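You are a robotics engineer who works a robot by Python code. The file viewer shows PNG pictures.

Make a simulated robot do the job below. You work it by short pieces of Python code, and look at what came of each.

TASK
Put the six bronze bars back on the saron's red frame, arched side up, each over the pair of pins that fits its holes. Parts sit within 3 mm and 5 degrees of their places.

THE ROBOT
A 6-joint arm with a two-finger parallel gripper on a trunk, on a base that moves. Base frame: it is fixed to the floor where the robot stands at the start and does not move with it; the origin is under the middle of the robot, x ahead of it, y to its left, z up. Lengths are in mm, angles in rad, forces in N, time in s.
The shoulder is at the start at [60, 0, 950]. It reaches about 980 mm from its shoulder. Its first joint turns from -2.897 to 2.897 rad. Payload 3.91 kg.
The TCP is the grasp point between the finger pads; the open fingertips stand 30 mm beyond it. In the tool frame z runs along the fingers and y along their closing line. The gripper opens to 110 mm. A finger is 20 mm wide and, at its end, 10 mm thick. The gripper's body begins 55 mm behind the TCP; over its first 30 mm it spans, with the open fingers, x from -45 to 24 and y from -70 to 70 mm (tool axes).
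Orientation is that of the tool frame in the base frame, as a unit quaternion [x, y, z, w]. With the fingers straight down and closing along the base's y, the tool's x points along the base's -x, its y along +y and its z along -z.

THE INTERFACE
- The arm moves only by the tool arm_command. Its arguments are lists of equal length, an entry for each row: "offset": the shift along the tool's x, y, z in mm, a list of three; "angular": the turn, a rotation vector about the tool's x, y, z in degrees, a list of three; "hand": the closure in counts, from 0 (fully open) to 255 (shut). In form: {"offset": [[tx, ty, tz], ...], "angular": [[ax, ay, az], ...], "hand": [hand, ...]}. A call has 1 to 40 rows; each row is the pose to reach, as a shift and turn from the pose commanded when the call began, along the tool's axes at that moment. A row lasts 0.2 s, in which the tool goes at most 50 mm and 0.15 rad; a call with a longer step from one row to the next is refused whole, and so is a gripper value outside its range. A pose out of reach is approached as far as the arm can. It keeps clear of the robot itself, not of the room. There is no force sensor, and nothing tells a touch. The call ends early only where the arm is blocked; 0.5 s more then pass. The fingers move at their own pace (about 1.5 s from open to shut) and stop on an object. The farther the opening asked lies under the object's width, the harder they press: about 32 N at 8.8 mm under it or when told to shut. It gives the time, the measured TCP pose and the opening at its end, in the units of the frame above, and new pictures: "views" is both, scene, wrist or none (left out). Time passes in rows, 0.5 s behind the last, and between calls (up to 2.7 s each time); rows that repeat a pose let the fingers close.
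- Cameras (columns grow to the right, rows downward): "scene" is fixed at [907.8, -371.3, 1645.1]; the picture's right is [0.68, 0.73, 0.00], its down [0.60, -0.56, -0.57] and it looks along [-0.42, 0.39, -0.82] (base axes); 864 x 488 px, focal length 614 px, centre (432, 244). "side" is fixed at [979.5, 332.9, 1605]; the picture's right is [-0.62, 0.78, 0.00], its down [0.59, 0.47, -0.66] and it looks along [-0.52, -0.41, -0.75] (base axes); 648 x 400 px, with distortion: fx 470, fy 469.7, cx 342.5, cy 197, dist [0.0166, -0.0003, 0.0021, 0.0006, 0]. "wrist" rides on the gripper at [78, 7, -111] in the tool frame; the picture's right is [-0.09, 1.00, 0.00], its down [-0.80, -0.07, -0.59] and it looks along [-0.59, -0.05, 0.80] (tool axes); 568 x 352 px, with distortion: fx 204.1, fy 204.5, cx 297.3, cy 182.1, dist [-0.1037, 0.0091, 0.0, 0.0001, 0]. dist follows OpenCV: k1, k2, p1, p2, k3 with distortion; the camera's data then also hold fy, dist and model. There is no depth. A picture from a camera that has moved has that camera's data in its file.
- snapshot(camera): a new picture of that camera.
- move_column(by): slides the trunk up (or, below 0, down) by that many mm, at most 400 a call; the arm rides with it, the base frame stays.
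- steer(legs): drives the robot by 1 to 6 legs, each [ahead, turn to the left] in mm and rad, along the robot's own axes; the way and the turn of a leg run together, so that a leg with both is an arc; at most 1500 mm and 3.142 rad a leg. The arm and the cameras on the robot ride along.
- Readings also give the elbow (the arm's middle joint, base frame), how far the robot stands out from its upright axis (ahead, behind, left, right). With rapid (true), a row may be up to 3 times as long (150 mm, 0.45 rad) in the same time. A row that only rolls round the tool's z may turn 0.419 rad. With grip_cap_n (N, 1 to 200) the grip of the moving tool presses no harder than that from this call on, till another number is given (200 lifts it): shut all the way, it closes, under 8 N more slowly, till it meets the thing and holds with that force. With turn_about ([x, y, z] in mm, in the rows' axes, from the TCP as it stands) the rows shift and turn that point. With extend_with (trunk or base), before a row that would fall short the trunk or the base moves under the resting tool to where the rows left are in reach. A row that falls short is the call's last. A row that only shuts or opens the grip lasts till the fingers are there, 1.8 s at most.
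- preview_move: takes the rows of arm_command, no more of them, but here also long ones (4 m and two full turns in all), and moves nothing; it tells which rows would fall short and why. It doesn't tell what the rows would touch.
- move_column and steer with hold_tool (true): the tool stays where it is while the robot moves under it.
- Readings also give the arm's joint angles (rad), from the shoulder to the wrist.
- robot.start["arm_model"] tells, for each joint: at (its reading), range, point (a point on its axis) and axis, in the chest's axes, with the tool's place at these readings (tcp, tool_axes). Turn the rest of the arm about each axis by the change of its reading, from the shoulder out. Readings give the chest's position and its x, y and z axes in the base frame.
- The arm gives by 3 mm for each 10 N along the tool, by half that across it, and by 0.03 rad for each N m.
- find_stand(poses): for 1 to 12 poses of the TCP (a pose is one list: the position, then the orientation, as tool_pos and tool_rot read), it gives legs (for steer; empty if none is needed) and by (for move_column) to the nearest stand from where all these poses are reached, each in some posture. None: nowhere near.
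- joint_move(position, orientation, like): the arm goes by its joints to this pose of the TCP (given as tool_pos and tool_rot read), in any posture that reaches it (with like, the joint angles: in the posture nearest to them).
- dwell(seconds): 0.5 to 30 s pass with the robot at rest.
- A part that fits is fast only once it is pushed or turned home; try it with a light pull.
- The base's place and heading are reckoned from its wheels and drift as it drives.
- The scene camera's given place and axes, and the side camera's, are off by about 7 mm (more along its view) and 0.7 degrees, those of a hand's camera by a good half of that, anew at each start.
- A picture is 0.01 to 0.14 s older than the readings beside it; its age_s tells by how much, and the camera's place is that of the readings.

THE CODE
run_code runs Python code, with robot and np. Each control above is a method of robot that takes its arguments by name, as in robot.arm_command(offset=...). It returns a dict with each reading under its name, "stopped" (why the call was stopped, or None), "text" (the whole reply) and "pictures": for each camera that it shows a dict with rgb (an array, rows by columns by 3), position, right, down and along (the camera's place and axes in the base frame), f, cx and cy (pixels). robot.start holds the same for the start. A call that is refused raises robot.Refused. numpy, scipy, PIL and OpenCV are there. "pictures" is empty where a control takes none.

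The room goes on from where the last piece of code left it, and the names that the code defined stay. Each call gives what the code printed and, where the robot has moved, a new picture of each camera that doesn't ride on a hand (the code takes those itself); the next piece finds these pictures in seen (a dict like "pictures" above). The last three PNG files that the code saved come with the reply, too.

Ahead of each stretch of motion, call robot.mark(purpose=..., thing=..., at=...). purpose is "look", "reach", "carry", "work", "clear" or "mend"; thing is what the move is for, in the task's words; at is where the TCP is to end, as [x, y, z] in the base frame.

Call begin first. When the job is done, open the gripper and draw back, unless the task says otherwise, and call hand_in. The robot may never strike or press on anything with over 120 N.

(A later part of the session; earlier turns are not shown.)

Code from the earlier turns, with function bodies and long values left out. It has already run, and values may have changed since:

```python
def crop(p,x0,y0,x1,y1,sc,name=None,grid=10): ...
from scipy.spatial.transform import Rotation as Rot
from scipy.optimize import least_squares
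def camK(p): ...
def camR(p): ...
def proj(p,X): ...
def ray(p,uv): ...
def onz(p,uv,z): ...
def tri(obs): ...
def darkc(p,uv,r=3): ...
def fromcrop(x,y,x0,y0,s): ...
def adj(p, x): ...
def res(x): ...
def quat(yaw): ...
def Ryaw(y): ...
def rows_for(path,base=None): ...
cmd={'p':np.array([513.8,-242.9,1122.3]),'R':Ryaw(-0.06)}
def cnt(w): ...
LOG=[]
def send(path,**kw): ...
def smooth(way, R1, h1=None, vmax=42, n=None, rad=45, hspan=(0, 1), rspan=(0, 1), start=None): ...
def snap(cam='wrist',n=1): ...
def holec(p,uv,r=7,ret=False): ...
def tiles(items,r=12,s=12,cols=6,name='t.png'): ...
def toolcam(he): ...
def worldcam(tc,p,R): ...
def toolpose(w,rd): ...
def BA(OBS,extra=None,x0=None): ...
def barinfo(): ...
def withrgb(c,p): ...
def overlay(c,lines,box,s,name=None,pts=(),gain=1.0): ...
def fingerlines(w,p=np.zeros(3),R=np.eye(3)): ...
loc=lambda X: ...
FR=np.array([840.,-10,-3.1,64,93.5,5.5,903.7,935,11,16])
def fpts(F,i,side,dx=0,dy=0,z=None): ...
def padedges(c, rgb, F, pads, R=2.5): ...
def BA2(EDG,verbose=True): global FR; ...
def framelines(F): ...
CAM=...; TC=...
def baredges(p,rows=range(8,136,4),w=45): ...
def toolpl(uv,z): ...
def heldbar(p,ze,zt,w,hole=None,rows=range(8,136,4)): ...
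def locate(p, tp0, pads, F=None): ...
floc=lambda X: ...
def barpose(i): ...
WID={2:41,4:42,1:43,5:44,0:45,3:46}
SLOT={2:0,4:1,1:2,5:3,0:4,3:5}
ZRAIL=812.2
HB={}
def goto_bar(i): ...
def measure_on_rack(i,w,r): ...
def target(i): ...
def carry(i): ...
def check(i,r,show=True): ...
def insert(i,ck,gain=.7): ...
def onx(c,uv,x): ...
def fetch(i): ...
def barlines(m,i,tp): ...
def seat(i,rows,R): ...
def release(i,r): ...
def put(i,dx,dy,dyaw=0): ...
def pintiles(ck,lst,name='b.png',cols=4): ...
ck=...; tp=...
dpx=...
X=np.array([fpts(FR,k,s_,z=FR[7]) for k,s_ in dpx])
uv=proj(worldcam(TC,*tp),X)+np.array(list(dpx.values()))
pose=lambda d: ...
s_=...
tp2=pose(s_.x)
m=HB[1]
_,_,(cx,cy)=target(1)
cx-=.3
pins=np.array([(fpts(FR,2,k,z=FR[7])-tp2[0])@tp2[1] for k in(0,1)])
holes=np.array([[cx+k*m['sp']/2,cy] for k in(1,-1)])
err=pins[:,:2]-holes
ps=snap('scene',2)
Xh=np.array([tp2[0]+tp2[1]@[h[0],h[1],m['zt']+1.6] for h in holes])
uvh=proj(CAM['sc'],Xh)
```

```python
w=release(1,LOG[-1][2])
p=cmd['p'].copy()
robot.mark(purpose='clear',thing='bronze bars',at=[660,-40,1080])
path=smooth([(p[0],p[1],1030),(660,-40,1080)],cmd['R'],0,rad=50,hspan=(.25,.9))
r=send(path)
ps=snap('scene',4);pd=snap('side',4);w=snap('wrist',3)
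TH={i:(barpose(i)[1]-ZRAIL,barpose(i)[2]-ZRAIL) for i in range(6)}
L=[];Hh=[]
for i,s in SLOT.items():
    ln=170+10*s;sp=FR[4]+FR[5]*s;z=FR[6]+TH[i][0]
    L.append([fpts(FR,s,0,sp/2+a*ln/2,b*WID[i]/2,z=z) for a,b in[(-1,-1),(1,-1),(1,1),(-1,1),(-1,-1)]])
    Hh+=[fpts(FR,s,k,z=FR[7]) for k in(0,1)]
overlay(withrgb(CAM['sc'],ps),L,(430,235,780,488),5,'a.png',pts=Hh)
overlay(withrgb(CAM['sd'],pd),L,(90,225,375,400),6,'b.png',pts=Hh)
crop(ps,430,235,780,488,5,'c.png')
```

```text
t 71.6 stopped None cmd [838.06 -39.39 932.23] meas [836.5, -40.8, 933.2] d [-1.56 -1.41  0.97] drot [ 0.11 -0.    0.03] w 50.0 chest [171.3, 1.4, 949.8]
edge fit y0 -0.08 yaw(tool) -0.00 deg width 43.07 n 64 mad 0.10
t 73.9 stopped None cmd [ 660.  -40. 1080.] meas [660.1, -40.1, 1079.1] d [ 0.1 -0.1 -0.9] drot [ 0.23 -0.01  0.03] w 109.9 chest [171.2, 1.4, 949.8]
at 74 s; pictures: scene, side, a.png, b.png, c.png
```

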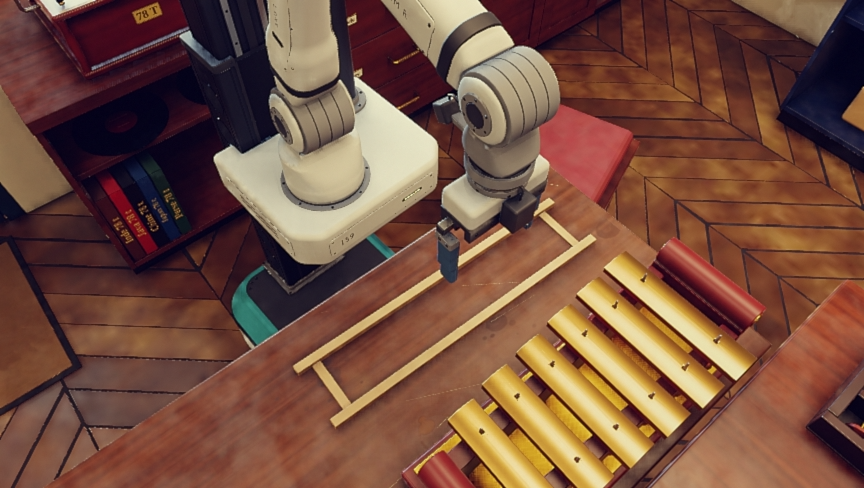

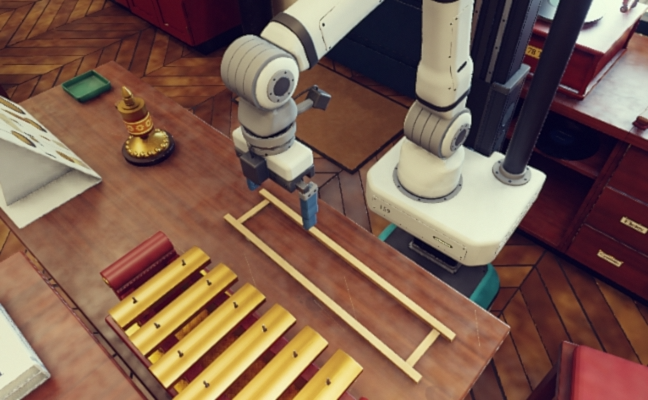

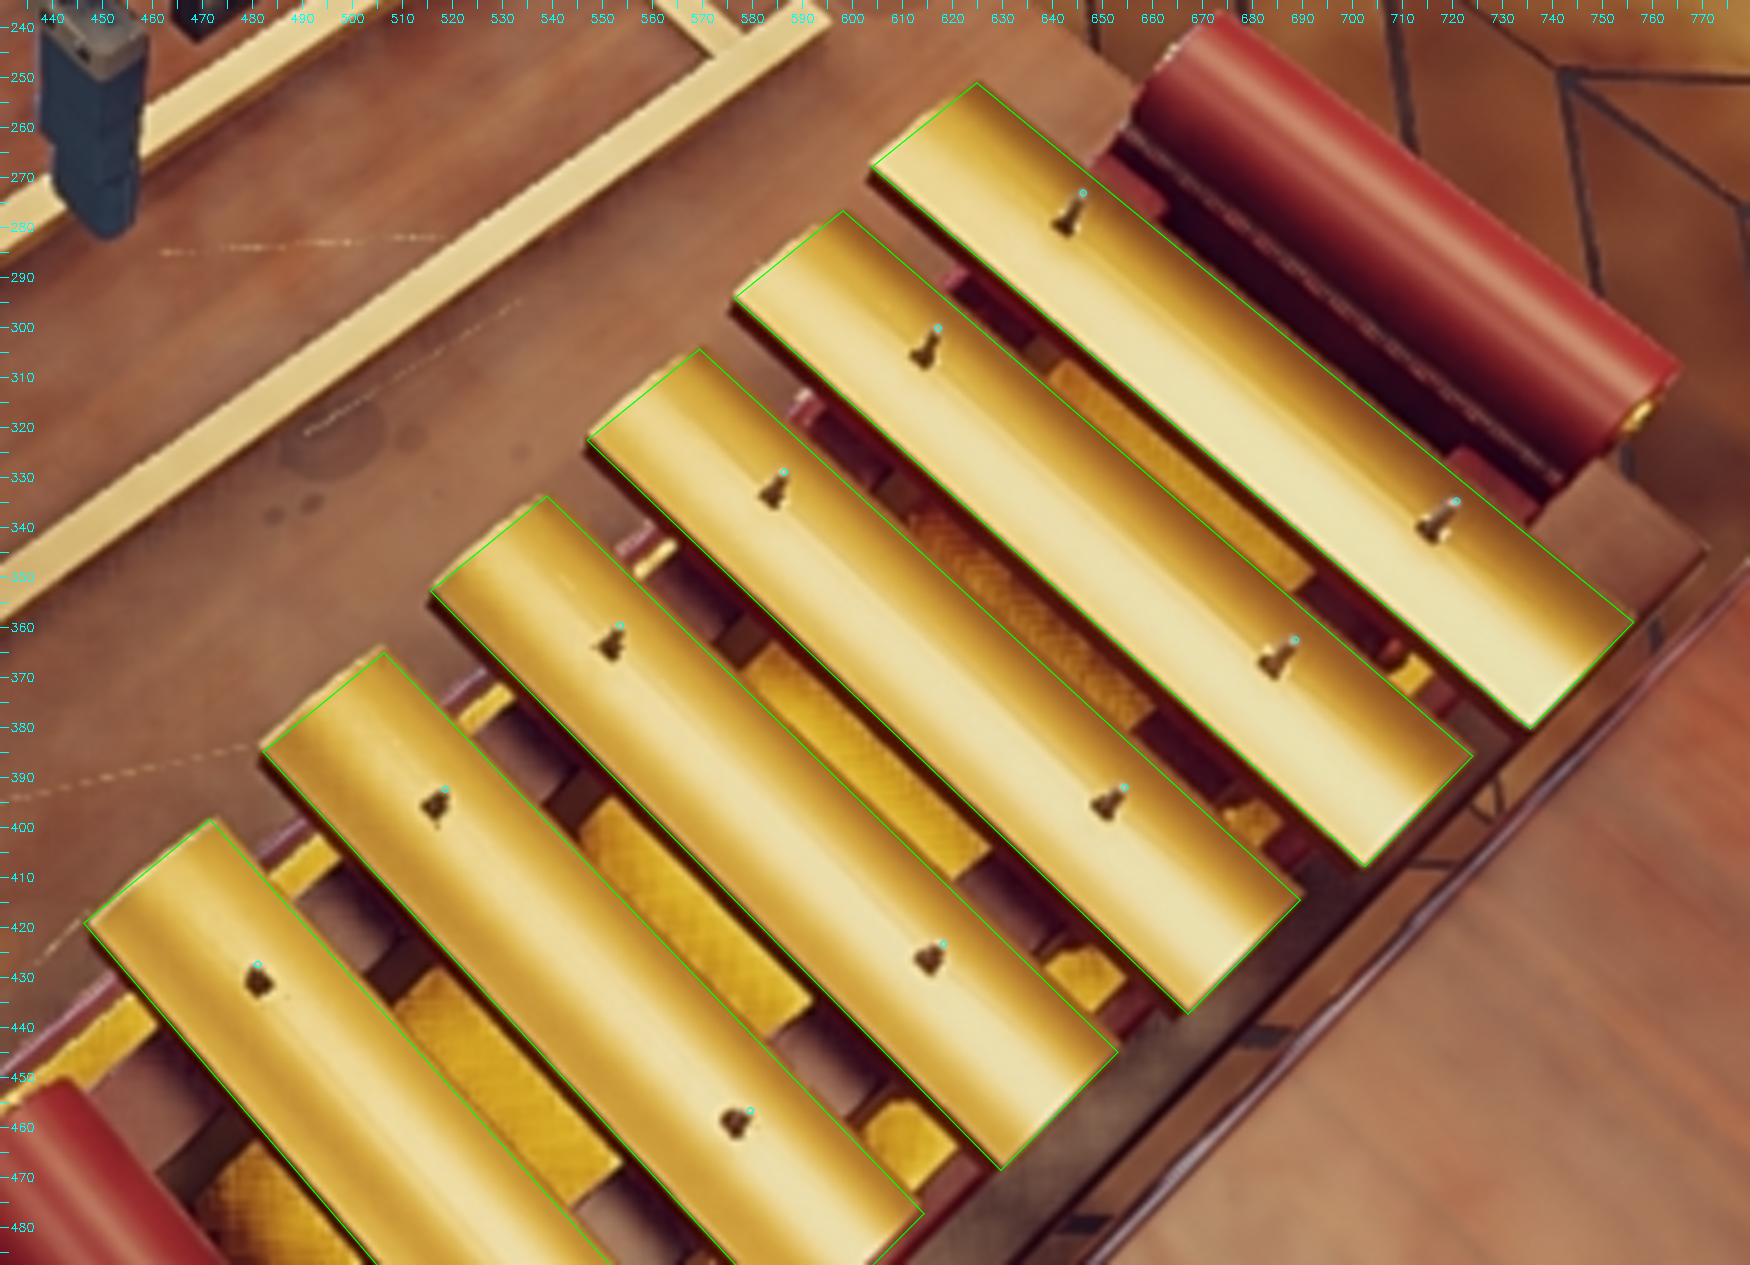

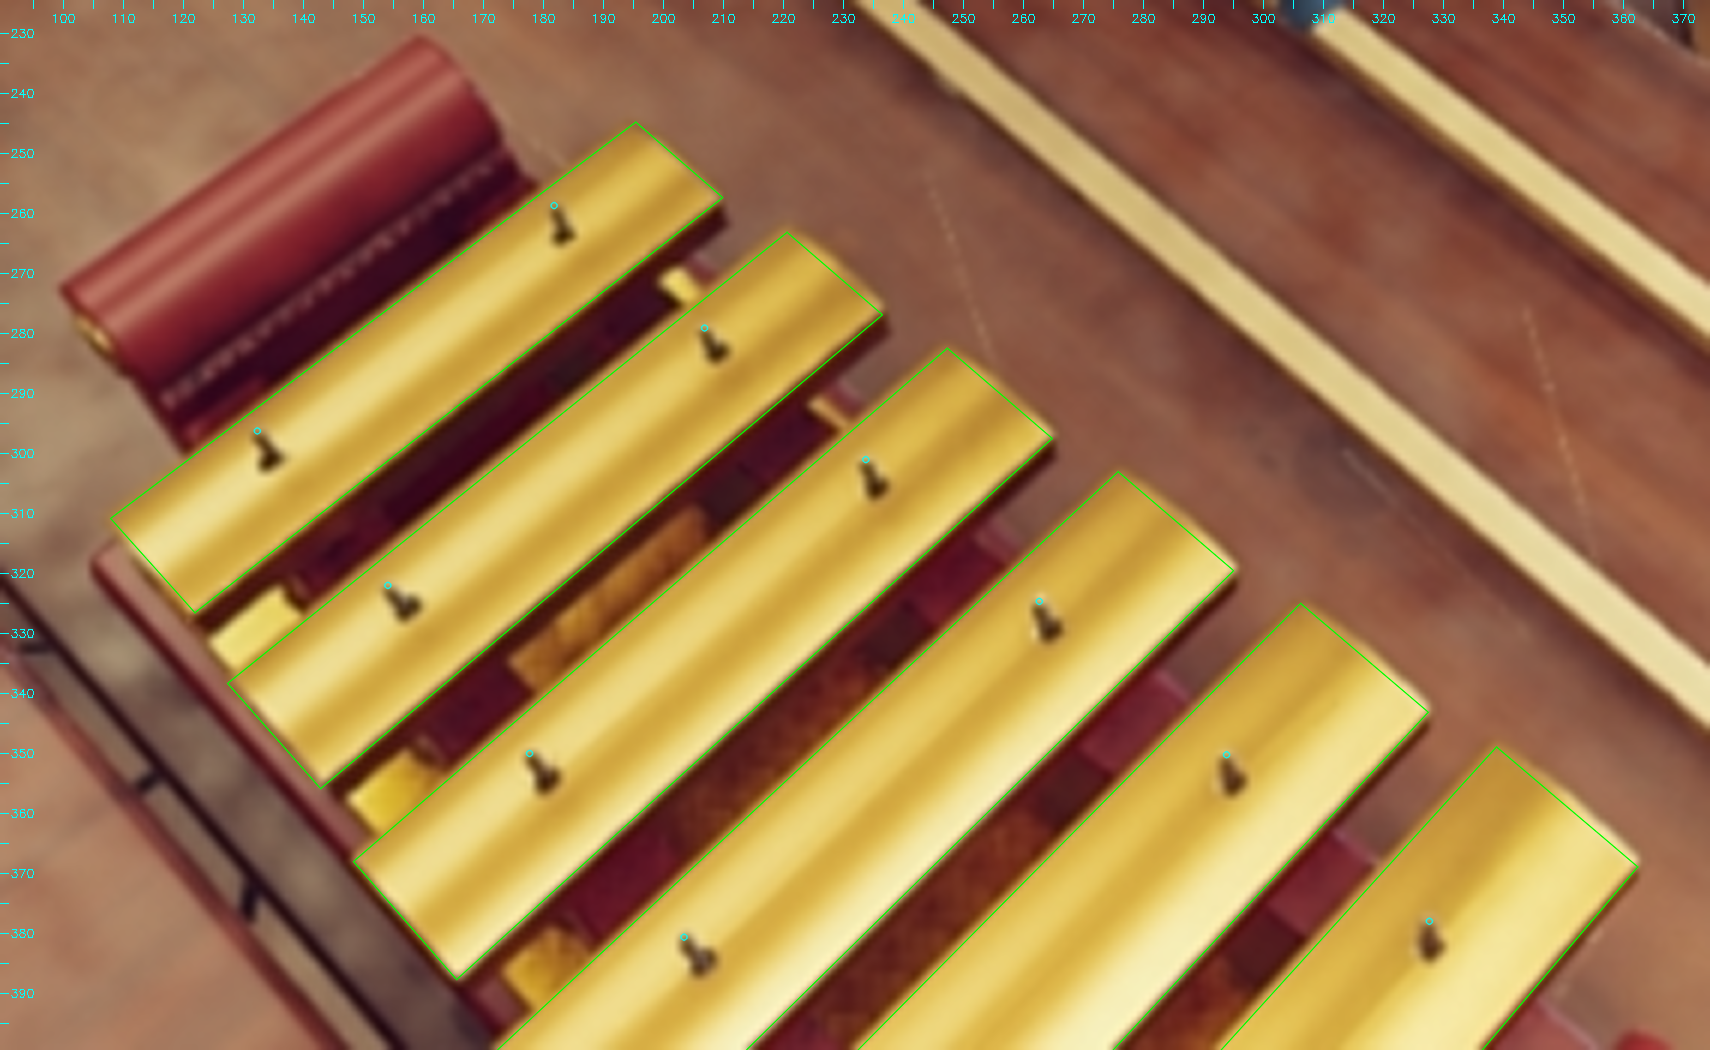

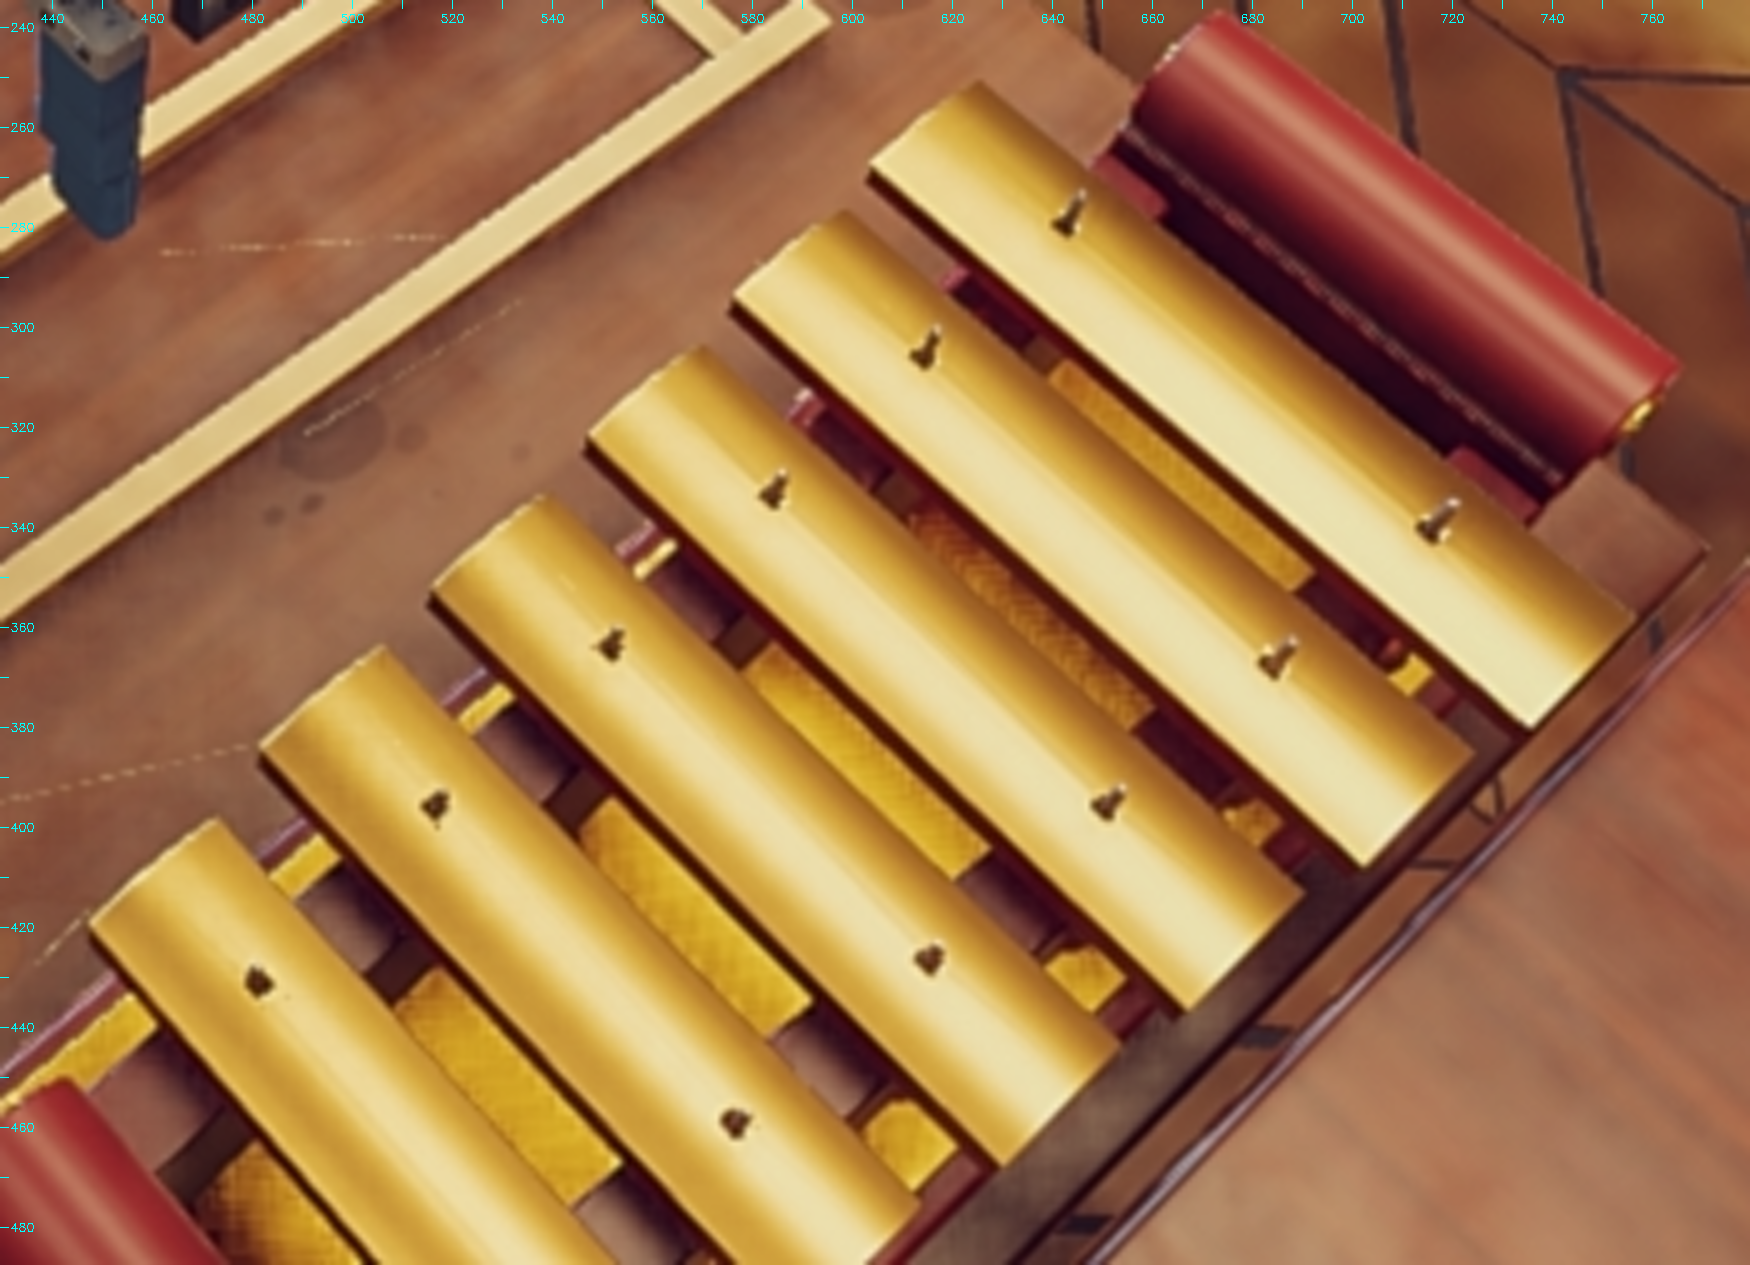

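Request:
hand_in()

```text
Handed in.
```

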